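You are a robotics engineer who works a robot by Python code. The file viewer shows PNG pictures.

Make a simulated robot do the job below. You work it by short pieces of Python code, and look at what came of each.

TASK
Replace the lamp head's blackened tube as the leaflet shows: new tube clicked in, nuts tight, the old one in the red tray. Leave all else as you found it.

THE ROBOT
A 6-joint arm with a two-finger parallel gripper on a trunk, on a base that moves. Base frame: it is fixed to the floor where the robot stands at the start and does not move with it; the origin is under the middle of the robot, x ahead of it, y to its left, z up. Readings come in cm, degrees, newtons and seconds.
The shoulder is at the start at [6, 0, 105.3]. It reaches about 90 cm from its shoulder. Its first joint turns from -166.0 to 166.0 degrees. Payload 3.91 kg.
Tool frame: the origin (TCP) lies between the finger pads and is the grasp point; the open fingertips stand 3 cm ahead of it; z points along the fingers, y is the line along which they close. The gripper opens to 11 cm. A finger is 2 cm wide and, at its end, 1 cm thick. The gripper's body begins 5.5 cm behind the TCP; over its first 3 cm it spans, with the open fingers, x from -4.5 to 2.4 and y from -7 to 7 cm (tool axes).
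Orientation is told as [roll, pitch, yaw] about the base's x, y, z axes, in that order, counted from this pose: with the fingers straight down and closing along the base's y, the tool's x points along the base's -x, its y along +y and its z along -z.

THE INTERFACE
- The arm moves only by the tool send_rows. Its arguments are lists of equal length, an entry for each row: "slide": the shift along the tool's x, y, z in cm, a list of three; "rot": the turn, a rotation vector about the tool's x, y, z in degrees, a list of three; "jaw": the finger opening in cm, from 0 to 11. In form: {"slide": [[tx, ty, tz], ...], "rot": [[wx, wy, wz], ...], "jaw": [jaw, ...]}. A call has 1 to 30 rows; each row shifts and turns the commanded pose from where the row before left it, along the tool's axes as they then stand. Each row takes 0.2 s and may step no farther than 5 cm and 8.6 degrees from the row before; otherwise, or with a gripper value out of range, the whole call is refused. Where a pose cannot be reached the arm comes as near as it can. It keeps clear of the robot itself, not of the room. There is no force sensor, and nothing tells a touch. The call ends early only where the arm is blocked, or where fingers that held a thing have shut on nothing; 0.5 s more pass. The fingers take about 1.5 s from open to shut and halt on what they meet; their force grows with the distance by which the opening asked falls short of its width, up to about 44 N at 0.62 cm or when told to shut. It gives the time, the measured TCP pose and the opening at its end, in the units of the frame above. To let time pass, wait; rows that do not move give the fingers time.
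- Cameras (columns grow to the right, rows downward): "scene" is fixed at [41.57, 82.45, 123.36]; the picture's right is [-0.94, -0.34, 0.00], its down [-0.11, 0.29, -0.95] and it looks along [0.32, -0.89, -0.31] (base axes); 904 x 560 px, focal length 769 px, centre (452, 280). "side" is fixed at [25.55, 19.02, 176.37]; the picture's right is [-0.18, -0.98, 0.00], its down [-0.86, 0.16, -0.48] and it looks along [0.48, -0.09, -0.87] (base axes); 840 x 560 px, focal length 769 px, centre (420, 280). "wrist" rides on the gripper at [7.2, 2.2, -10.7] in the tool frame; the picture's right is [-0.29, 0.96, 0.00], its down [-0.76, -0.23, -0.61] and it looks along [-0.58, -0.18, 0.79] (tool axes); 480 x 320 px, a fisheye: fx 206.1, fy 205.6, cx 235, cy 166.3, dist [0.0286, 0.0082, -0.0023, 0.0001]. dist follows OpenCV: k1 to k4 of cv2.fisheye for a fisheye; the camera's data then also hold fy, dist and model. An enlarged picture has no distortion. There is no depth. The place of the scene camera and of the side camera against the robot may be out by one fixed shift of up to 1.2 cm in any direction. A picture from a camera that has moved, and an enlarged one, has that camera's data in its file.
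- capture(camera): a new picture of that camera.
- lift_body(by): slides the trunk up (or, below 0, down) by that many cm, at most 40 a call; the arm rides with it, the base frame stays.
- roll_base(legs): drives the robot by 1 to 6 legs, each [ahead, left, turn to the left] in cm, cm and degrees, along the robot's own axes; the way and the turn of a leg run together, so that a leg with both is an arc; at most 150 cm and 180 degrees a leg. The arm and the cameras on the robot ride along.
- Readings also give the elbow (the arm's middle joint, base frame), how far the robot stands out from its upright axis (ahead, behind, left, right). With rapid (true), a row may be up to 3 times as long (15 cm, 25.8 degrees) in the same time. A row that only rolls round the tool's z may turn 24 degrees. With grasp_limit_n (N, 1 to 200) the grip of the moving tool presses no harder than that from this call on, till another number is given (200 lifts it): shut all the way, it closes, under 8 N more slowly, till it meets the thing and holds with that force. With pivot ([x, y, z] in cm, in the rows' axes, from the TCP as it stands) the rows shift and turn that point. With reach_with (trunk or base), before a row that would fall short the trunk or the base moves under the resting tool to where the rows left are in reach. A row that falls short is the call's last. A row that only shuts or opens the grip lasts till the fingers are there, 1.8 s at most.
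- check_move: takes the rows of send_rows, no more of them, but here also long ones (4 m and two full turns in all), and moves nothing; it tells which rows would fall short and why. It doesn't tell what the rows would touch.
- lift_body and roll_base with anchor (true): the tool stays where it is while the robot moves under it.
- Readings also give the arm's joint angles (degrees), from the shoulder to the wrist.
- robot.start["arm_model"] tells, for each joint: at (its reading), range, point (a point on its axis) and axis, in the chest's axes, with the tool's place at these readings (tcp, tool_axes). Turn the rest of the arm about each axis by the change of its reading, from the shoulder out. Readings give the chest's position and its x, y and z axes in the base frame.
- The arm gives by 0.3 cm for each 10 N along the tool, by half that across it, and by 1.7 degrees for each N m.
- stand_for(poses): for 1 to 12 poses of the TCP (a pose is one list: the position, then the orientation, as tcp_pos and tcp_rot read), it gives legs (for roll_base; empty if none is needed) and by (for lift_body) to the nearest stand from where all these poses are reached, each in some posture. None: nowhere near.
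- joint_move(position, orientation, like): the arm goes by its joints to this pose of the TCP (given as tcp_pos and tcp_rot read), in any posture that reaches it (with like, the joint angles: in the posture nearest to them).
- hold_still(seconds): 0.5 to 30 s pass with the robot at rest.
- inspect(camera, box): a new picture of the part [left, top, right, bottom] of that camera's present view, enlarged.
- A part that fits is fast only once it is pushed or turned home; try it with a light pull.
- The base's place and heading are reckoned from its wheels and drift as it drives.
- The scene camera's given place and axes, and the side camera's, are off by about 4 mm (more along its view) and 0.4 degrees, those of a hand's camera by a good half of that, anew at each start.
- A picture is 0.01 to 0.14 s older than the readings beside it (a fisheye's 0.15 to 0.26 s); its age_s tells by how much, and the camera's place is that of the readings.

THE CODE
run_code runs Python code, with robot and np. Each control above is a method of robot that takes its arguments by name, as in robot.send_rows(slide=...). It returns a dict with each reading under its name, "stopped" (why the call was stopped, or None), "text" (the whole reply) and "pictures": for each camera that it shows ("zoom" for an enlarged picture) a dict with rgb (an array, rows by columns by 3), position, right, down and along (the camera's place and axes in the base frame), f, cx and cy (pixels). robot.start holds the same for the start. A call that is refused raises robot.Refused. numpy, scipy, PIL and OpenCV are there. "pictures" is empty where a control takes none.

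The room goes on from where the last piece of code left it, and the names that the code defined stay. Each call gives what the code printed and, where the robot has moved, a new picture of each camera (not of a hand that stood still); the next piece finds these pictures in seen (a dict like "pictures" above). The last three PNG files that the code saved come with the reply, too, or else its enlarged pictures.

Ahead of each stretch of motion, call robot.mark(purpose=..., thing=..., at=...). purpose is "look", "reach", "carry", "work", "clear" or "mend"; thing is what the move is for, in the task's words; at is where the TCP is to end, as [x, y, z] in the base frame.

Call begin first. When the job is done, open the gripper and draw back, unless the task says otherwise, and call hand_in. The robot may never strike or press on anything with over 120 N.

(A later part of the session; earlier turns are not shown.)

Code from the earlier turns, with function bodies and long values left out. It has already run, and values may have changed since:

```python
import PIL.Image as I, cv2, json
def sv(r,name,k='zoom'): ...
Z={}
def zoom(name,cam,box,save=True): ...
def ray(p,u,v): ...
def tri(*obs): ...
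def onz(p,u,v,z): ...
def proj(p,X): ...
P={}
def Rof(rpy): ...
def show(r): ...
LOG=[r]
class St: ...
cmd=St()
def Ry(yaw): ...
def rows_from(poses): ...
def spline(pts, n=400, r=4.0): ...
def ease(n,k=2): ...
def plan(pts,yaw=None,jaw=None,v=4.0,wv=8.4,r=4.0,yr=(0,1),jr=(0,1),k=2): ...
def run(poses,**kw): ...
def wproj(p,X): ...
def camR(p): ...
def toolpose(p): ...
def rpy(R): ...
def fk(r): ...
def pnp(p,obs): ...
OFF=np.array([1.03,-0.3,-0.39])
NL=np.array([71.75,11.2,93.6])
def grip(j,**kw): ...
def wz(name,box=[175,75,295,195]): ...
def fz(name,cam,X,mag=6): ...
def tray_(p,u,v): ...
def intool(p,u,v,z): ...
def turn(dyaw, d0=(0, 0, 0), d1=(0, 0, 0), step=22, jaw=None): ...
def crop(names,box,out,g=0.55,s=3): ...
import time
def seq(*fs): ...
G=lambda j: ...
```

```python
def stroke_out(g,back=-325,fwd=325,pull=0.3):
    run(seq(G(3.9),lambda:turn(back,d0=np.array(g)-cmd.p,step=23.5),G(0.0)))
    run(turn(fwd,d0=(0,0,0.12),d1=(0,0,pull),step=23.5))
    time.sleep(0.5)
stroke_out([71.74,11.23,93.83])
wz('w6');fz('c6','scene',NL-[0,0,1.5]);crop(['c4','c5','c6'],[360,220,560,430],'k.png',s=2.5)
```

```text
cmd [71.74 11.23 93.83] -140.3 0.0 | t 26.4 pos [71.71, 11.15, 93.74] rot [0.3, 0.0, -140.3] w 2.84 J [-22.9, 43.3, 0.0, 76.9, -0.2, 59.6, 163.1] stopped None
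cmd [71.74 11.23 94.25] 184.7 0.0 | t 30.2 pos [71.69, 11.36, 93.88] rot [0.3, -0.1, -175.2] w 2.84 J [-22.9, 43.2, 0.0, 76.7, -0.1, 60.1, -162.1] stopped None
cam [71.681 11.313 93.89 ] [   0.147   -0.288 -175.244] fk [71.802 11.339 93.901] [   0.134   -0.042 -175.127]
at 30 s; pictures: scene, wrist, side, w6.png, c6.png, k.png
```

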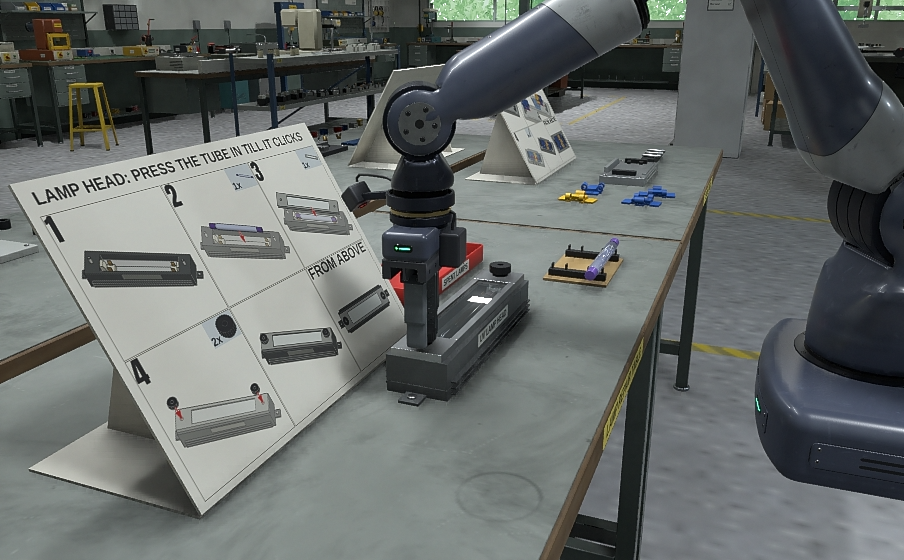

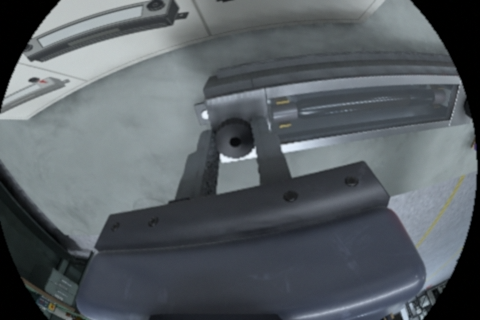

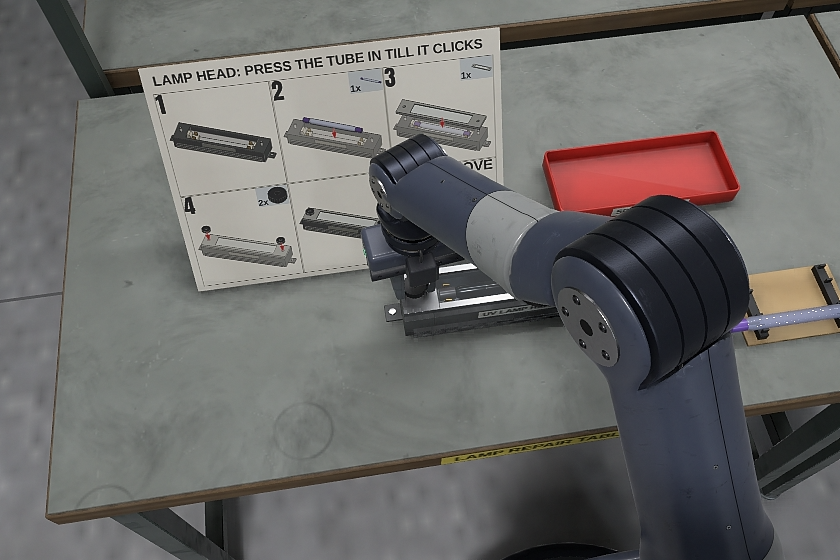

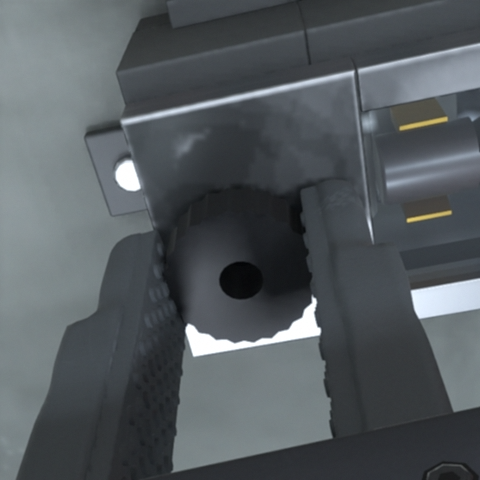

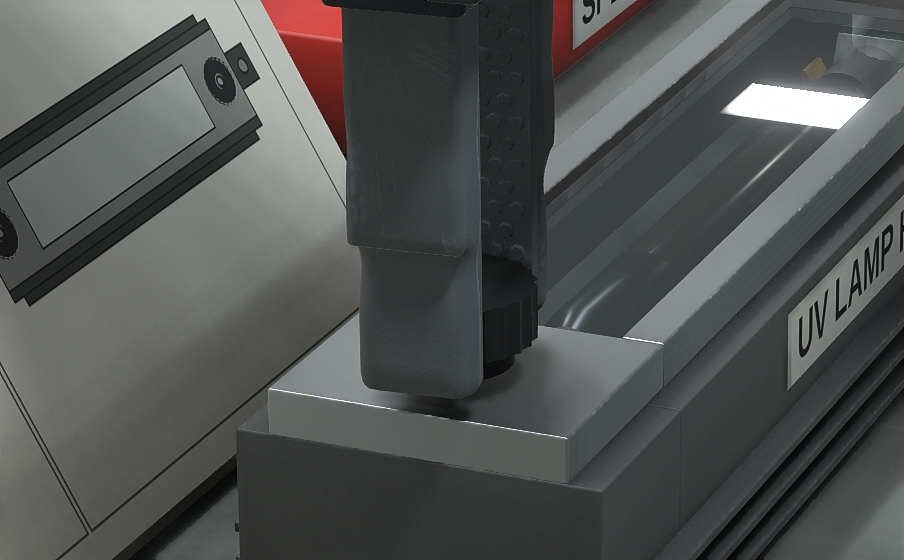

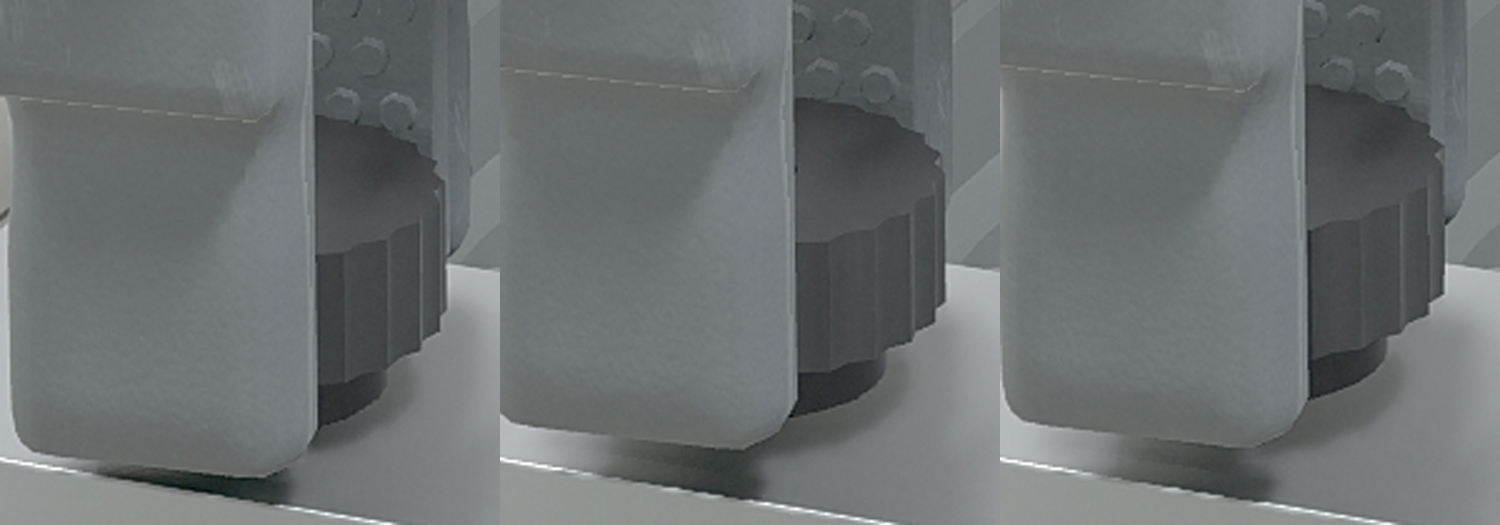

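```python
def est():
    p=robot.capture(camera='wrist')['pictures']['wrist'];t,R=toolpose(p);f,_=fk(LOG[-1])
    return (t+f+np.array(LOG[-1]['tcp_pos']))/3
nL=3
for i in range(2):
    stroke_out([71.73,11.22,93.6+0.113*nL]);nL+=1
    e=est();print(nL,e,cmd.p-e)
    fz('c7_%d'%i,'scene',NL-[0,0,1.5])
    if cmd.p[2]-e[2]<0.24: break
wz('w7');crop(['c6']+['c7_%d'%k for k in range(i+1)],[360,220,560,430],'k.png',s=2.5)
```

```text
cmd [71.73  11.22  93.939] -140.3 0.0 | t 34.9 pos [71.72, 11.38, 93.91] rot [0.0, -0.3, -140.2] w 2.88 J [-22.9, 43.4, 0.0, 76.4, -0.1, 60.4, 162.9] stopped None
cmd [71.73  11.22  94.359] 184.7 0.0 | t 38.7 pos [71.8, 11.36, 94.01] rot [0.1, -0.3, -175.3] w 2.87 J [-22.8, 43.1, 0.0, 76.5, 0.0, 60.4, -162.0] stopped None
4 [71.781 11.3   94.025] [-0.051 -0.08   0.334]
cmd [71.73  11.22  94.052] -140.3 0.0 | t 43.4 pos [71.77, 11.35, 94.06] rot [0.1, -0.3, -140.3] w 2.88 J [-22.9, 43.2, 0.0, 76.5, -0.1, 60.5, 163.0] stopped None
cmd [71.73  11.22  94.472] 184.7 0.0 | t 47.2 pos [71.81, 11.26, 94.39] rot [0.2, -0.1, -174.9] w 2.88 J [-22.8, 42.9, 0.0, 76.2, -0.1, 61.1, -162.4] stopped None
5 [71.797 11.258 94.437] [-0.067 -0.038  0.035]
cam [71.749 11.241 94.472] [   0.233   -0.323 -174.968] fk [71.832 11.272 94.45 ] [   0.191   -0.209 -174.923]
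at 47 s; pictures: scene, wrist, side, c7_1.png, w7.png, k.png
```

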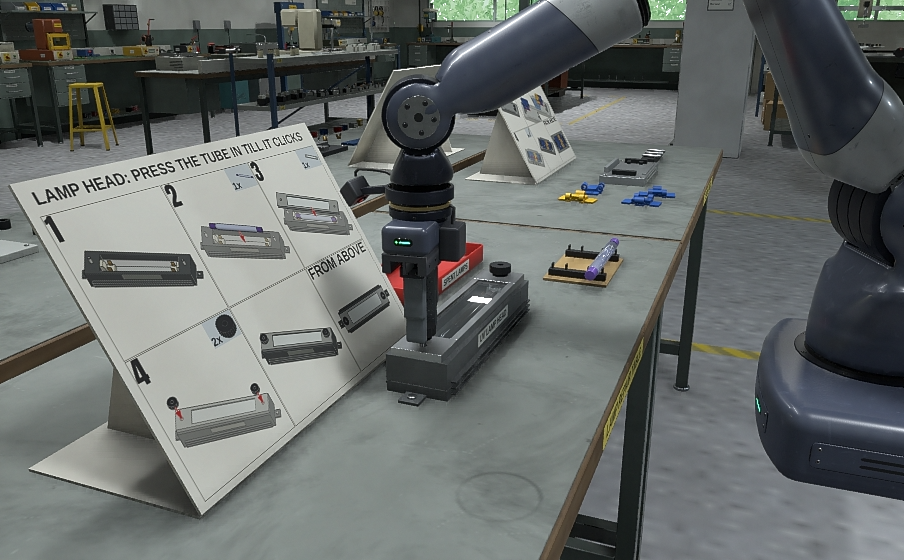

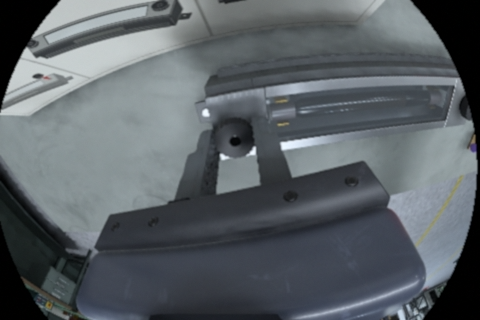

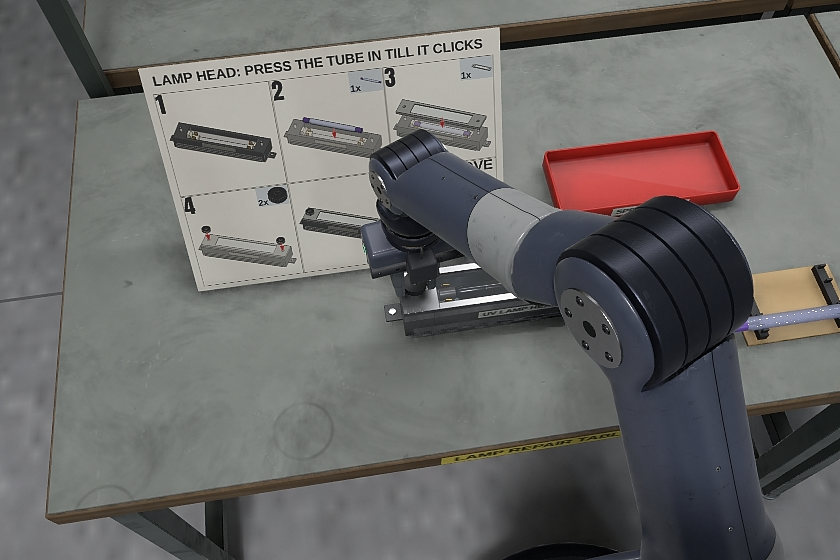

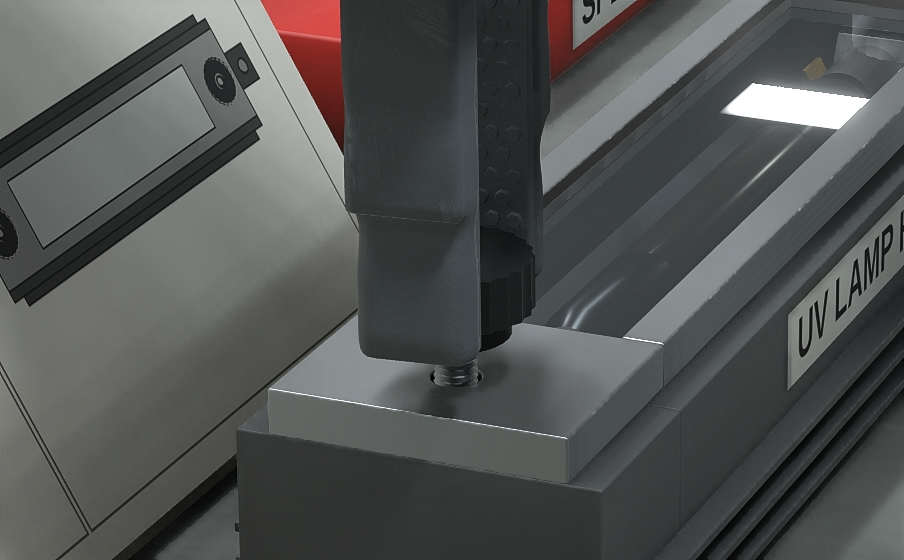

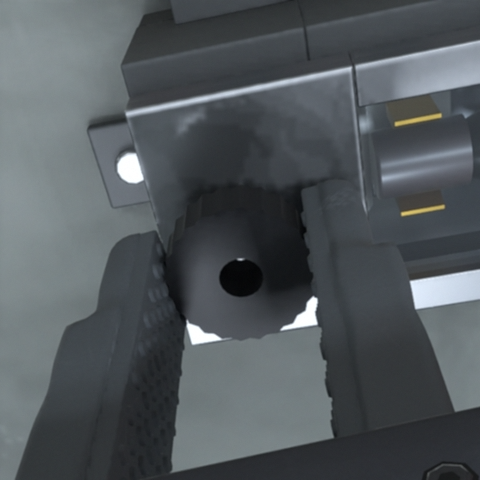

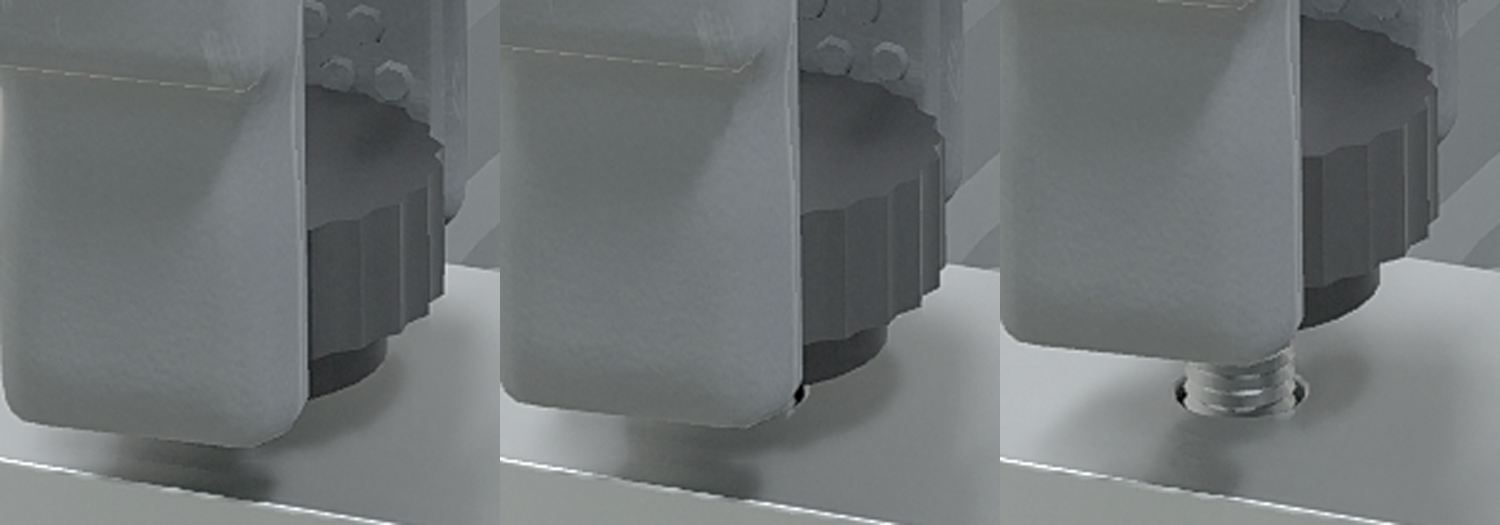

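```python
PL=np.array([68.5,21.0,88.33])
robot.mark(purpose='carry',thing='left nut',at=PL.tolist())
run(plan([cmd.p+[0,0,2.4],[69,20,95.5],PL+[0,0,2.5],PL],yaw=120,v=2.6,r=1.6,yr=(0.06,0.95),k=3))
time.sleep(0.4);e=est();print(e,cmd.p-e)
wz('w8');fz('c8','scene',PL-[0,0,2]);fz('c8b','scene',NL-[0,0,1.5]);
```

```text
cmd [68.5  21.   88.33] 120.0 0.0 | t 49.9 pos [68.66, 20.97, 88.35] rot [-0.1, 0.1, 120.0] w 2.88 J [-34.1, 50.8, 0.0, 74.1, -0.1, 54.9, -86.1] stopped None
[68.626 21.042 88.341] [-0.126 -0.042 -0.011]
cam [68.584 21.107 88.337] [ -0.133  -0.013 120.088] fk [68.633 21.05  88.336] [ -0.136   0.107 120.086]
at 50 s; pictures: scene, wrist, side, w8.png, c8.png, c8b.png
```

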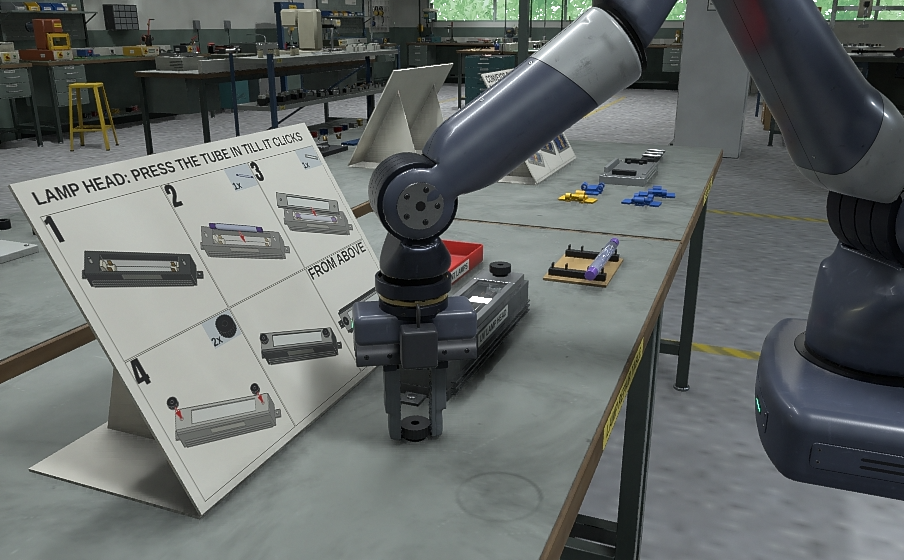

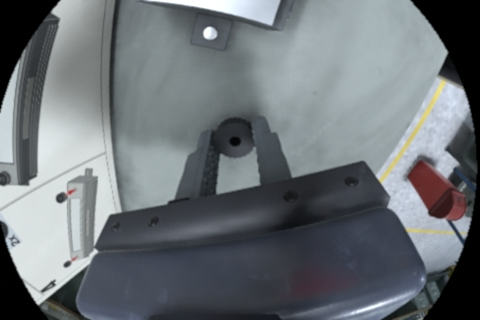

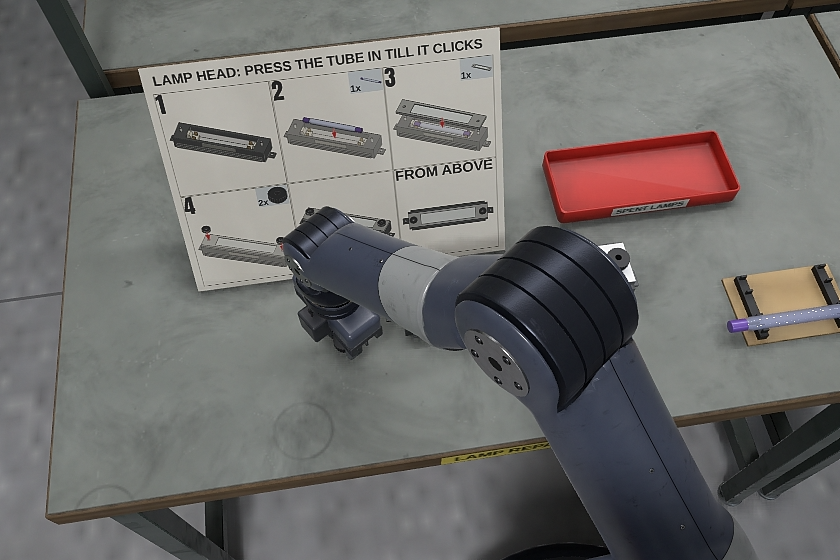

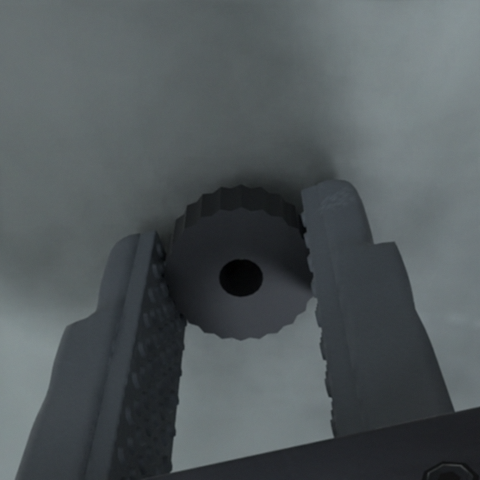

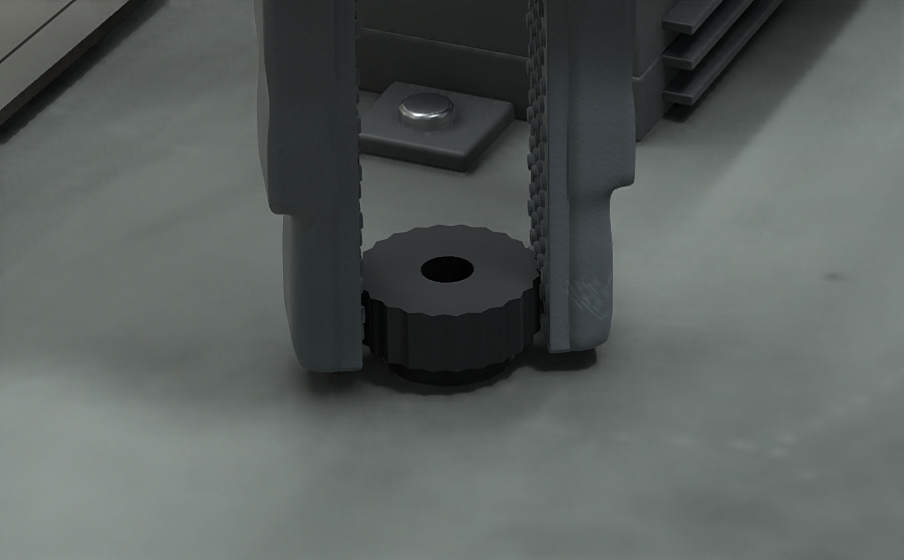

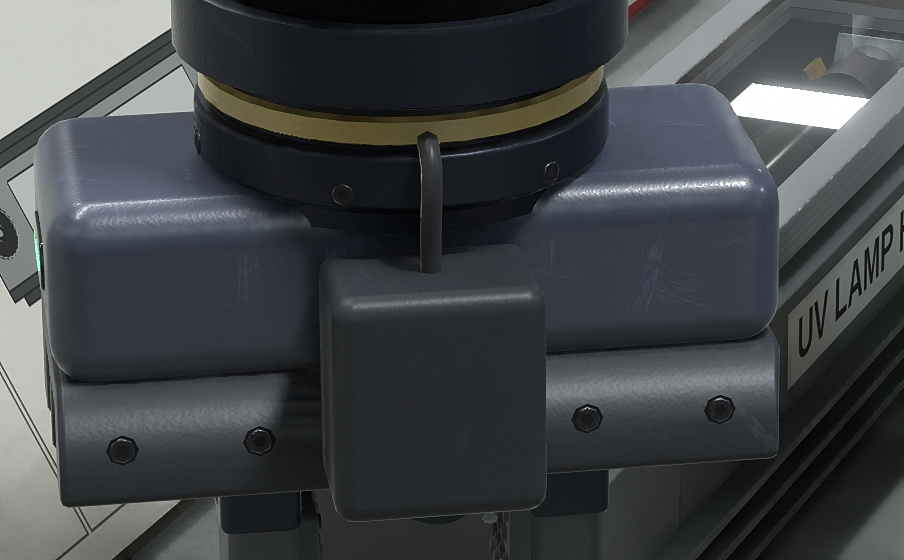

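```python
robot.mark(purpose='clear',thing='left nut',at=(PL+[0,0,6]).tolist())
grip(4.4)
NR=np.array([70.75,-15.0,93.6])
robot.mark(purpose='reach',thing='right nut',at=(NR+[0,0,2.4]).tolist())
ps=plan([PL+[0,0,9.5],[70.5,-12.5,97.8],NR+[0,0,2.4]],yaw=-171.5,v=4.0,wv=22,r=4,yr=(0.05,1),k=3);print(len(ps))
run(ps,rapid=True)
time.sleep(0.4);e=est();print(e,cmd.p-e)
wz('w9',[175,60,295,180]);fz('c9','scene',NR-[0,0,1]);fz('s9','side',NL-[0,-4,4]);
```

```text
cmd [68.5  21.   88.33] 120.0 4.4 | t 50.4 pos [68.67, 20.96, 88.36] rot [0.0, 0.1, 120.0] w 4.35 J [-34.1, 50.8, 0.0, 74.0, -0.1, 55.0, -86.1] stopped None
17
cmd [ 70.75 -15.    96.  ] -171.5 4.4 | t 54.7 pos [70.74, -14.93, 95.9] rot [-0.1, 0.0, -171.3] w 4.35 J [8.4, 35.8, 0.0, 85.5, 0.2, 58.7, 162.6] stopped None
[ 70.696 -14.917  95.878] [ 0.054 -0.083  0.122]
cam [ 70.686 -14.856  95.866] [  -0.212   -0.053 -171.386] fk [ 70.662 -14.965  95.869] [  -0.152    0.014 -171.275]
at 55 s; pictures: scene, wrist, side, w9.png, c9.png, s9.png
```

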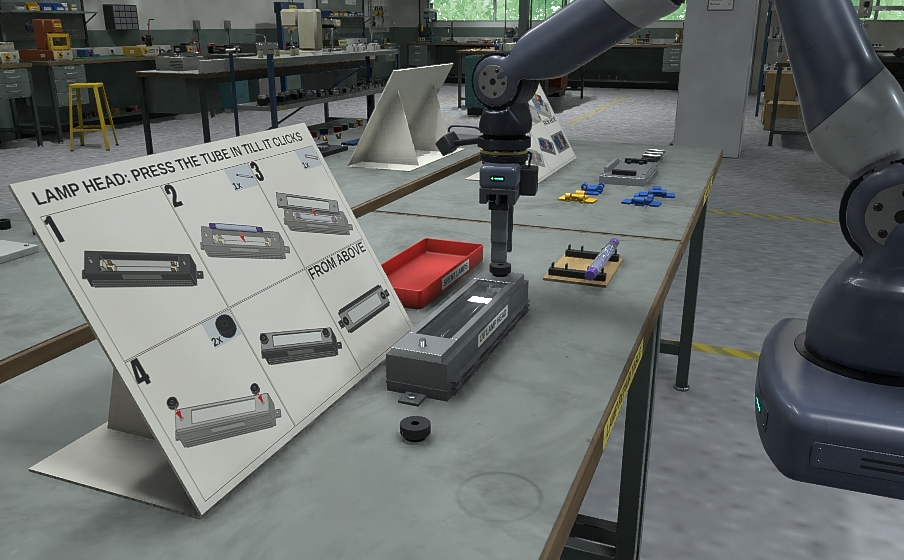

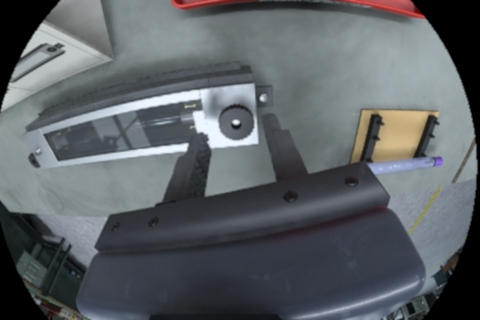

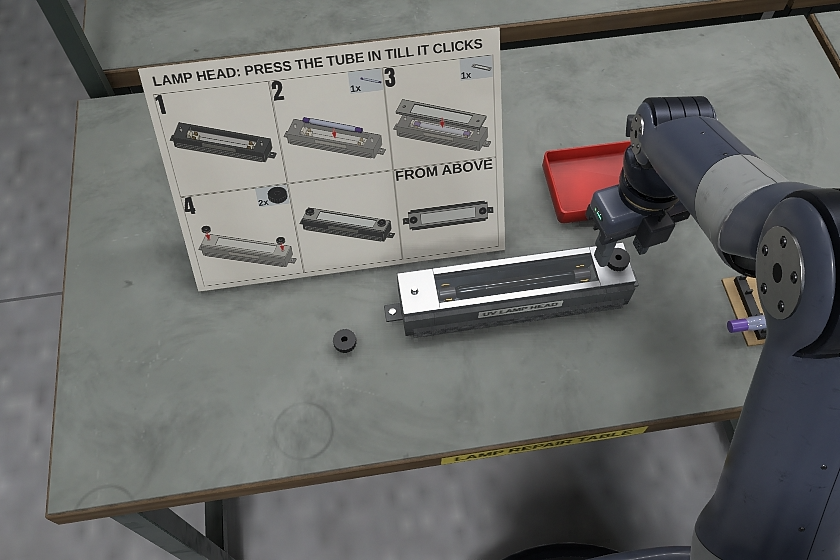

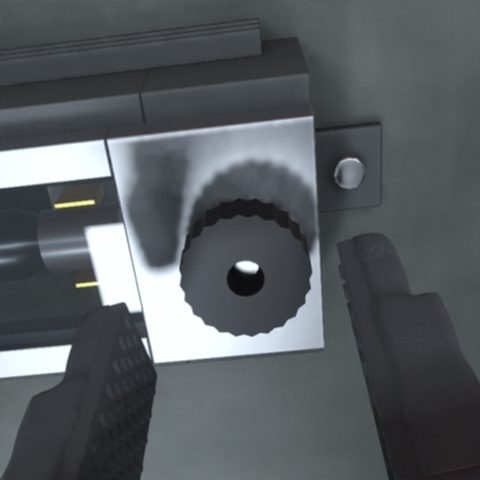

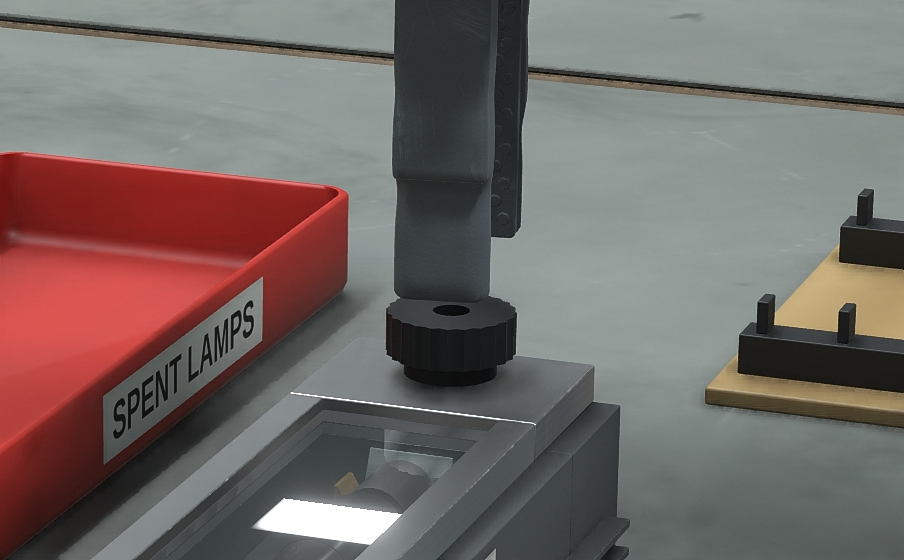

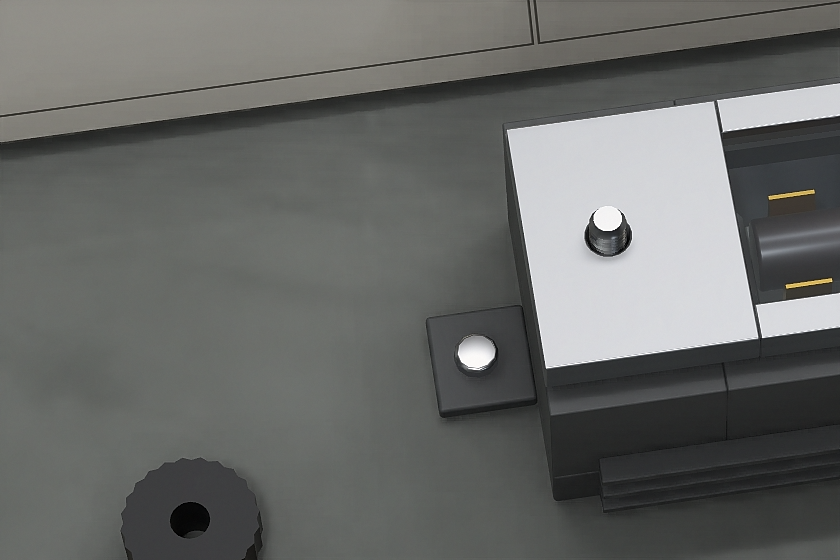

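```python
res=pnp(Z['w9'],[(P['nutR'],(245.5,278.5)),(P['covRf'],(313.5,116)),(P['covRn'],(324.5,348.5)),(P['seamRf'],(106,139)),(P['seamRn'],(153,363.5))]);print(res)
t,R=toolpose(Z['w9']);print(P['nutR']+res[0],P['nutR']+res[0]-t,R.T@(P['nutR']+res[0]-t))
for z in (4.1,4.2,4.3,4.4): print(intool(Z['w9'],245.5,278.5,z))
fz('s9b','side',NR-[0,0,1]);fz('c9b','scene',NL-[0,-4,4.5])
for sy in (1,-1):
  for sx in (1,-1):
    for th in (0.1,1.1):
      X=e+R@np.array([sx*1.05,sy*(2.18+th),3.0]);print(sy,sx,th,proj(Z['s9b'],X-OFF),proj(Z['c9'],X-OFF))
```

```text
(array([ 1.   , -0.301, -0.725]), np.float64(-0.39165746528006695), array([ 0.387,  0.728,  0.208, -0.532, -0.443, -0.106, -0.21 ,  0.411,
       -0.014, -0.6  ]))
[ 70.898 -15.033  91.547] [ 0.212 -0.177 -4.319] [0.187 0.223 4.317]
[0.306 0.249 4.1  ]
[0.26  0.236 4.2  ]
[0.213 0.223 4.3  ]
[0.167 0.21  4.4  ]
1 1 0.1 [497.631 207.755] [423.762 238.775]
1 1 1.1 [540.238 194.76 ] [429.854 227.263]
1 -1 0.1 [542.999 288.68 ] [513.271 243.667]
1 -1 1.1 [585.956 275.422] [518.613 232.071]
-1 1 0.1 [301.548 267.557] [394.588 293.903]
-1 1 1.1 [258.15  280.793] [387.866 306.605]
-1 -1 0.1 [345.29  349.703] [487.685 299.208]
-1 -1 1.1 [301.528 363.21 ] [481.789 312.007]
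at 55 s; pictures: s9b.png, c9b.png
```

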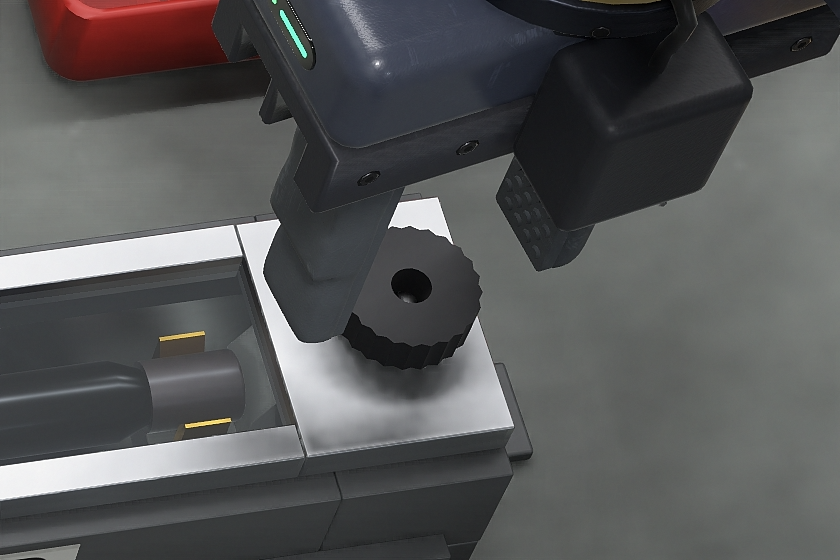

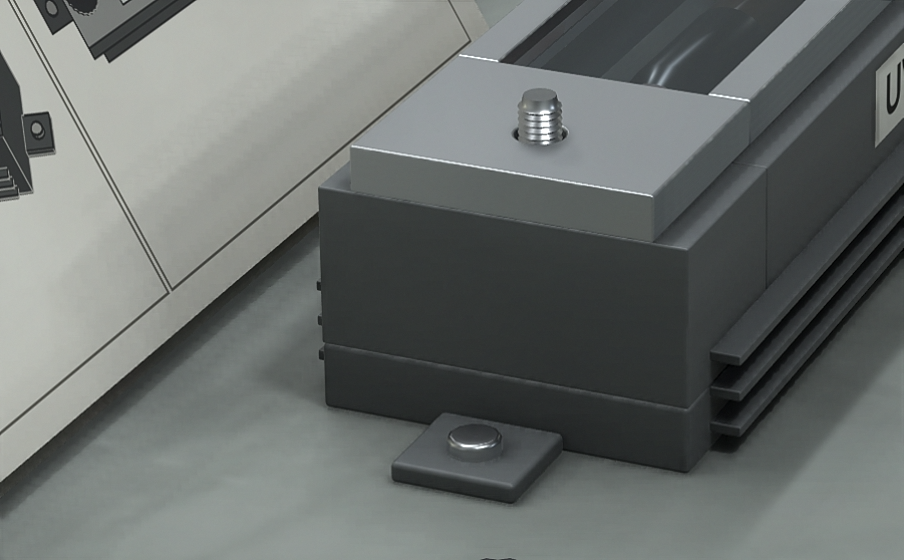

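```python
NR=np.array([70.87,-15.11,93.6])
robot.mark(purpose='reach',thing='right nut',at=NR.tolist())
run(plan([NR+[0,0,1.2],NR],jaw=4.0,v=1.2,r=1)+[(NR,cmd.yaw,0.0)])
time.sleep(0.3);e=est();print(e,cmd.p-e)
wz('w10');fz('c10','scene',NR-[0,0,1]);fz('s10','side',NR-[0,0,1]);
```

```text
cmd [ 70.87 -15.11  93.6 ] -171.5 0.0 | t 56.4 pos [71.02, -15.09, 93.59] rot [0.0, 0.0, -171.3] w 2.8 J [8.5, 38.4, 0.0, 86.2, 0.1, 55.4, 162.5] stopped None
[ 70.902 -15.1    93.52 ] [-0.032 -0.01   0.08 ]
cam [ 70.834 -15.079  93.525] [  -0.187   -0.232 -171.361] fk [ 70.851 -15.13   93.445] [  -0.079   -0.016 -171.234]
at 56 s; pictures: scene, wrist, side, w10.png, c10.png, s10.png
```

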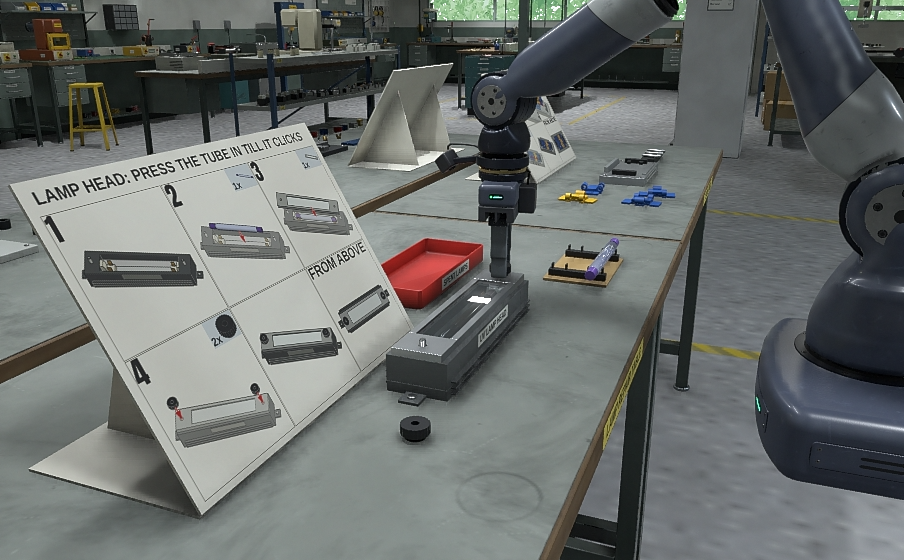

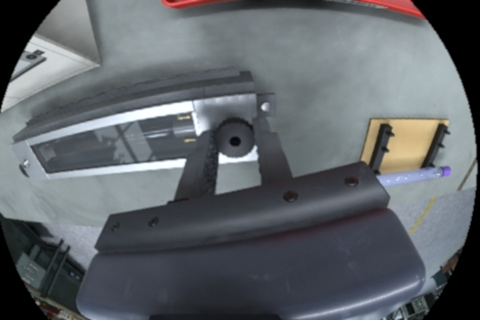

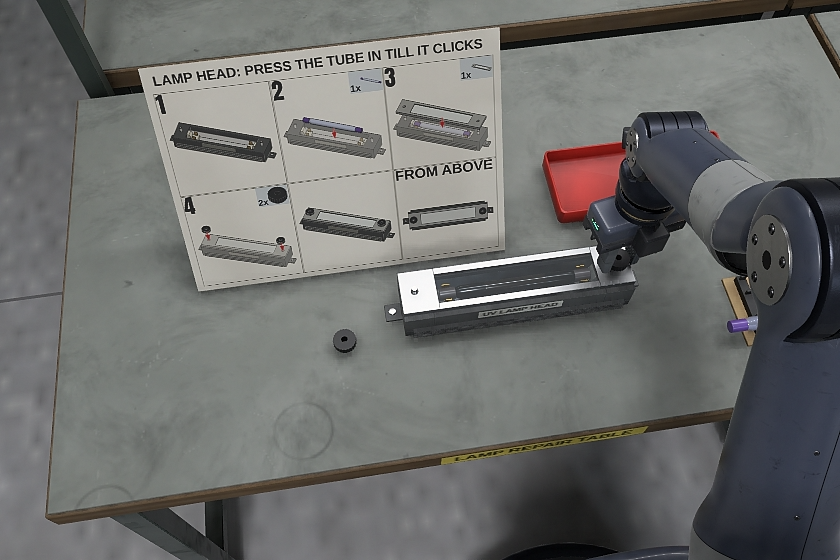

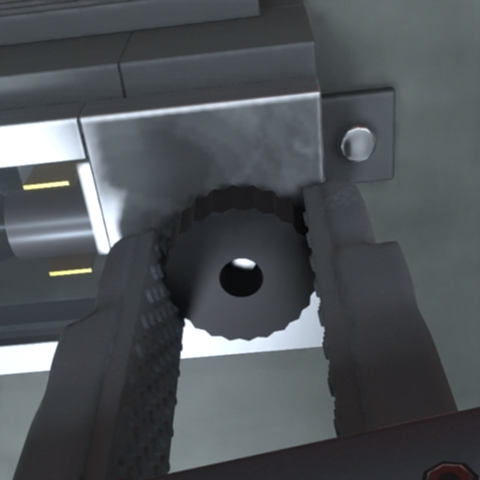

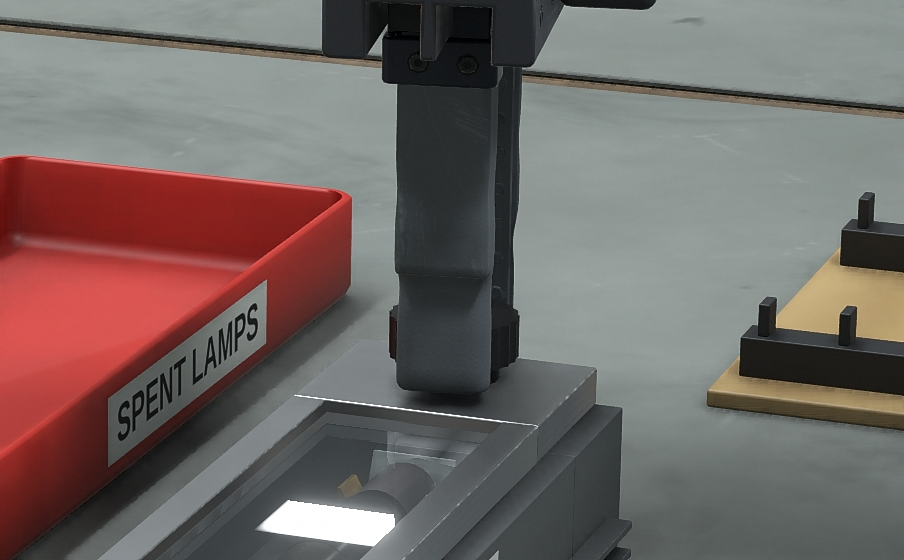

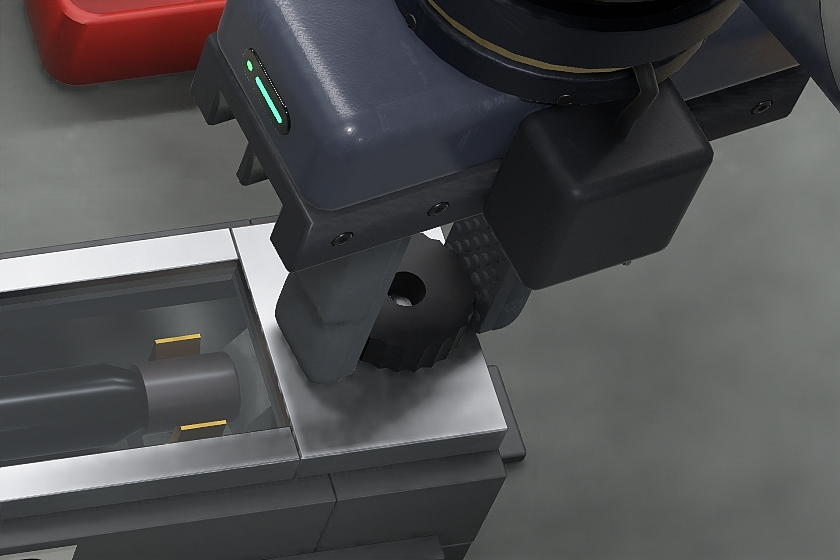

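```python
robot.mark(purpose='work',thing='right nut',at=(NR+[0,0,0.9]).tolist())
run(turn(325,d0=(0,0,0.05),d1=(0,0,0.06),step=23.5))
time.sleep(0.3);wz('w11a')
for k in range(1,5):
    stroke_out(NR+[0,0,0.113*k],pull=0.3 if k==4 else 0.0)
    e=est();print(k+1,e,cmd.p-e)
    if not 2.7<LOG[-1]['width']<3.0: break
wz('w11');fz('c11','scene',NR-[0,0,1]);fz('s11','side',NR-[0,0,1]);
```

```text
cmd [ 70.87 -15.11  93.71] 153.5 0.0 | t 60.2 pos [70.9, -15.1, 93.75] rot [-0.1, -0.1, 153.8] w 2.79 J [8.4, 38.2, 0.0, 86.3, 0.0, 55.5, -162.4] stopped None
cam [ 70.921 -15.07   93.648] [ -0.065  -0.044 153.771] fk [ 70.8   -15.074  93.555] [  0.02   -0.041 153.829]
cmd [ 70.87  -15.11   93.713] -171.5 0.0 | t 64.9 pos [70.89, -15.13, 93.74] rot [0.1, -0.1, -171.6] w 2.79 J [8.4, 38.2, 0.0, 86.3, 0.0, 55.4, 163.1] stopped None
cmd [ 70.87  -15.11   93.833] 153.5 0.0 | t 68.7 pos [70.85, -15.16, 93.76] rot [0.1, 0.0, 153.5] w 2.8 J [8.4, 38.1, 0.0, 86.2, -0.1, 55.7, -162.0] stopped None
2 [ 70.827 -15.091  93.738] [ 0.043 -0.019  0.095]
cmd [ 70.87  -15.11   93.826] -171.5 0.0 | t 73.4 pos [70.9, -15.2, 93.8] rot [-0.2, -0.1, -171.7] w 2.84 J [8.4, 38.2, 0.0, 85.9, 0.0, 56.0, 163.0] stopped None
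cmd [ 70.87  -15.11   93.946] 153.5 0.0 | t 77.2 pos [70.95, -15.13, 93.92] rot [-0.1, 0.3, 153.6] w 2.84 J [8.5, 37.9, 0.0, 86.2, 0.1, 55.6, -162.4] stopped None
3 [ 70.898 -15.113  93.874] [-0.028  0.003  0.072]
cmd [ 70.87  -15.11   93.939] -171.5 0.0 | t 81.9 pos [70.97, -15.13, 93.95] rot [0.2, 0.0, -171.7] w 2.87 J [8.4, 38.0, 0.0, 86.1, -0.1, 55.9, 163.2] stopped None
cmd [ 70.87  -15.11   94.059] 153.5 0.0 | t 85.7 pos [70.89, -15.1, 94.06] rot [0.1, 0.1, 153.3] w 2.87 J [8.4, 37.8, 0.0, 86.0, -0.1, 56.0, -161.7] stopped None
4 [ 70.873 -15.093  94.035] [-0.003 -0.017  0.024]
cmd [ 70.87  -15.11   94.052] -171.5 0.0 | t 90.4 pos [70.85, -15.11, 94.04] rot [0.0, -0.1, -171.4] w 2.88 J [8.4, 37.9, 0.0, 86.0, 0.0, 56.2, 162.8] stopped None
cmd [ 70.87  -15.11   94.472] 153.5 0.0 | t 94.1 pos [70.86, -14.87, 94.57] rot [0.0, 0.1, 153.6] w 2.88 J [8.3, 37.2, 0.0, 86.1, 0.0, 56.6, -162.0] stopped None
5 [ 70.811 -14.886  94.465] [ 0.059 -0.224  0.007]
cam [ 70.83  -14.834  94.347] [ -0.017   0.034 153.451] fk [ 70.743 -14.954  94.479] [ -0.003   0.077 153.534]
at 94 s; pictures: scene, wrist, side, w11.png, c11.png, s11.png
```

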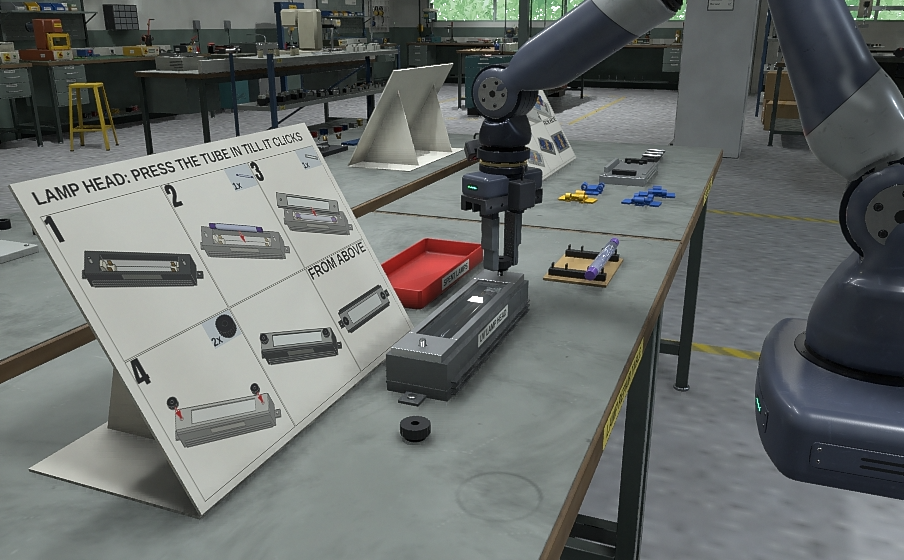

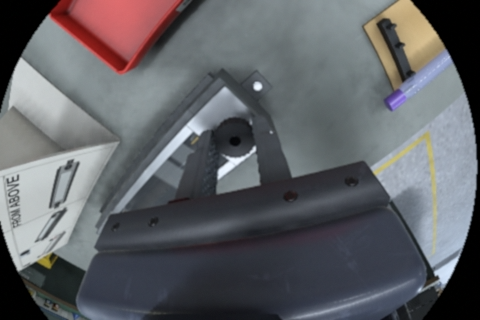

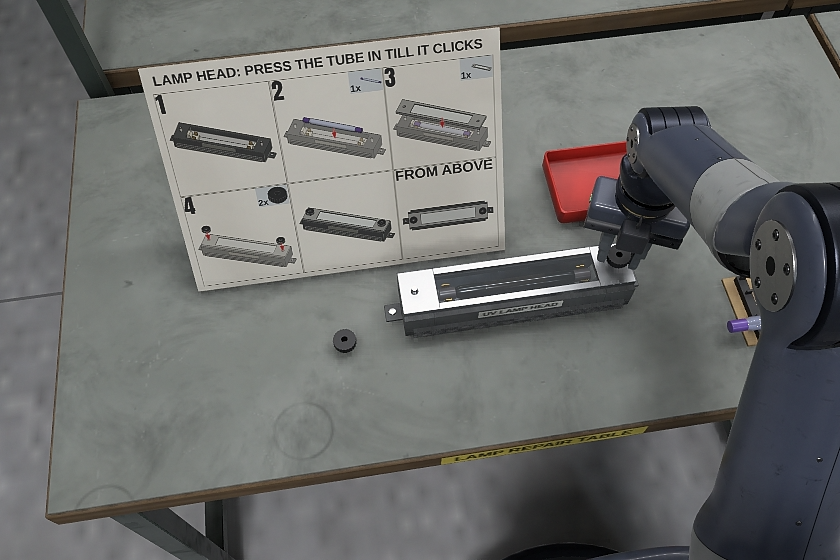

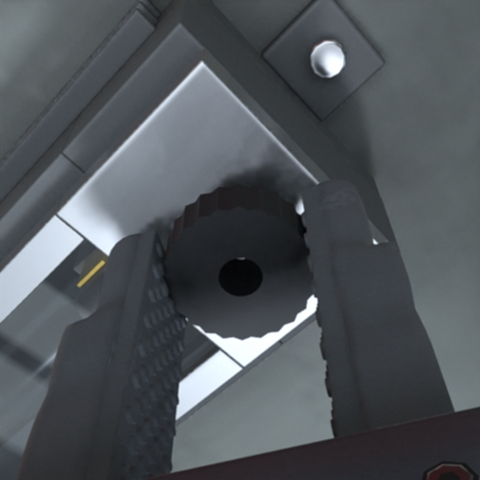

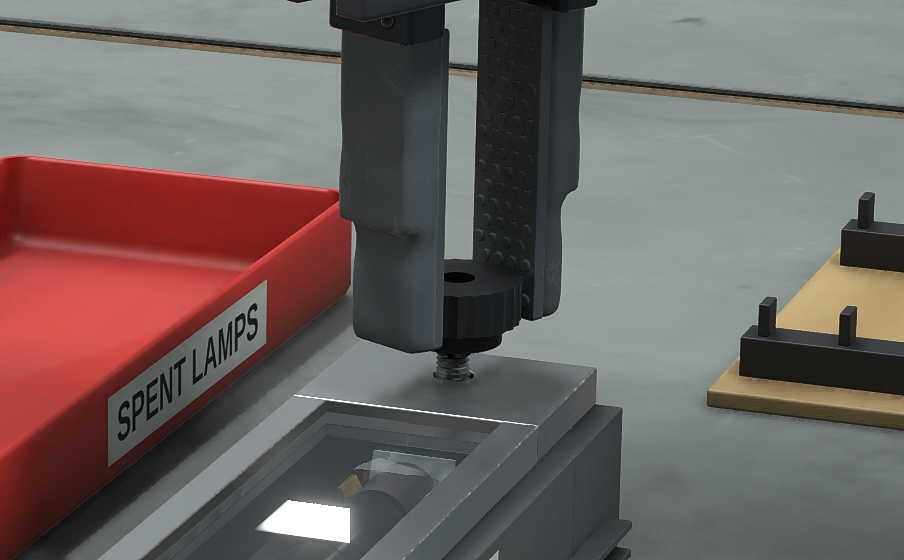

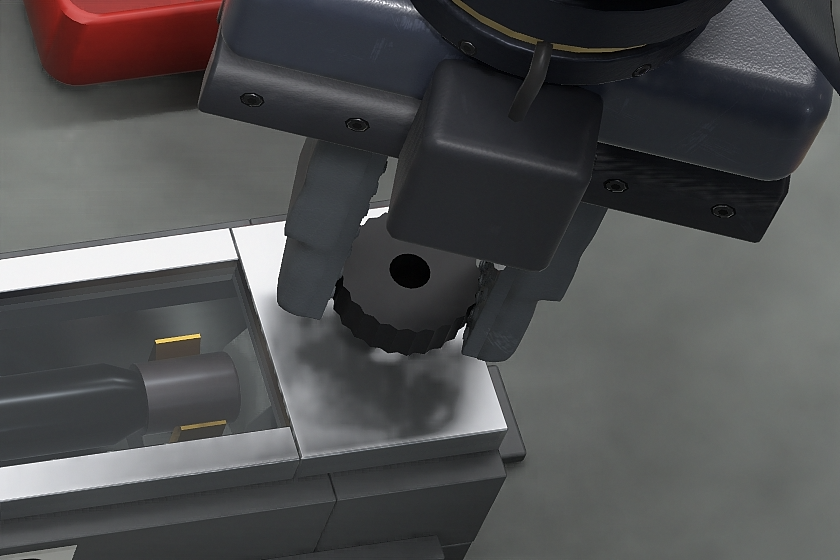

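```python
PR=np.array([71.5,-24.2,88.3])
robot.mark(purpose='carry',thing='right nut',at=PR.tolist())
run(plan([cmd.p+[0,0,2.2],[71.4,-23.4,95.4],PR+[0,0,2.5],PR],yaw=120,v=2.6,r=1.6,yr=(0.06,0.95),k=3))
time.sleep(0.4);e=est();print(e,cmd.p-e)
wz('w12');fz('c12','scene',PR+[0,3,0]);fz('s12','side',PR+[0,3,-2]);
```

```text
cmd [ 71.5 -24.2  88.3] 120.0 0.0 | t 96.6 pos [71.5, -24.01, 88.28] rot [0.0, -0.1, 119.9] w 2.88 J [18.8, 47.1, 0.0, 81.8, -0.1, 51.2, -138.8] stopped None
[ 71.443 -24.055  88.219] [ 0.057 -0.145  0.081]
cam [ 71.481 -24.049  88.221] [  0.077  -0.106 119.783] fk [ 71.347 -24.107  88.156] [  0.162  -0.039 119.891]
at 97 s; pictures: scene, wrist, side, w12.png, c12.png, s12.png
```

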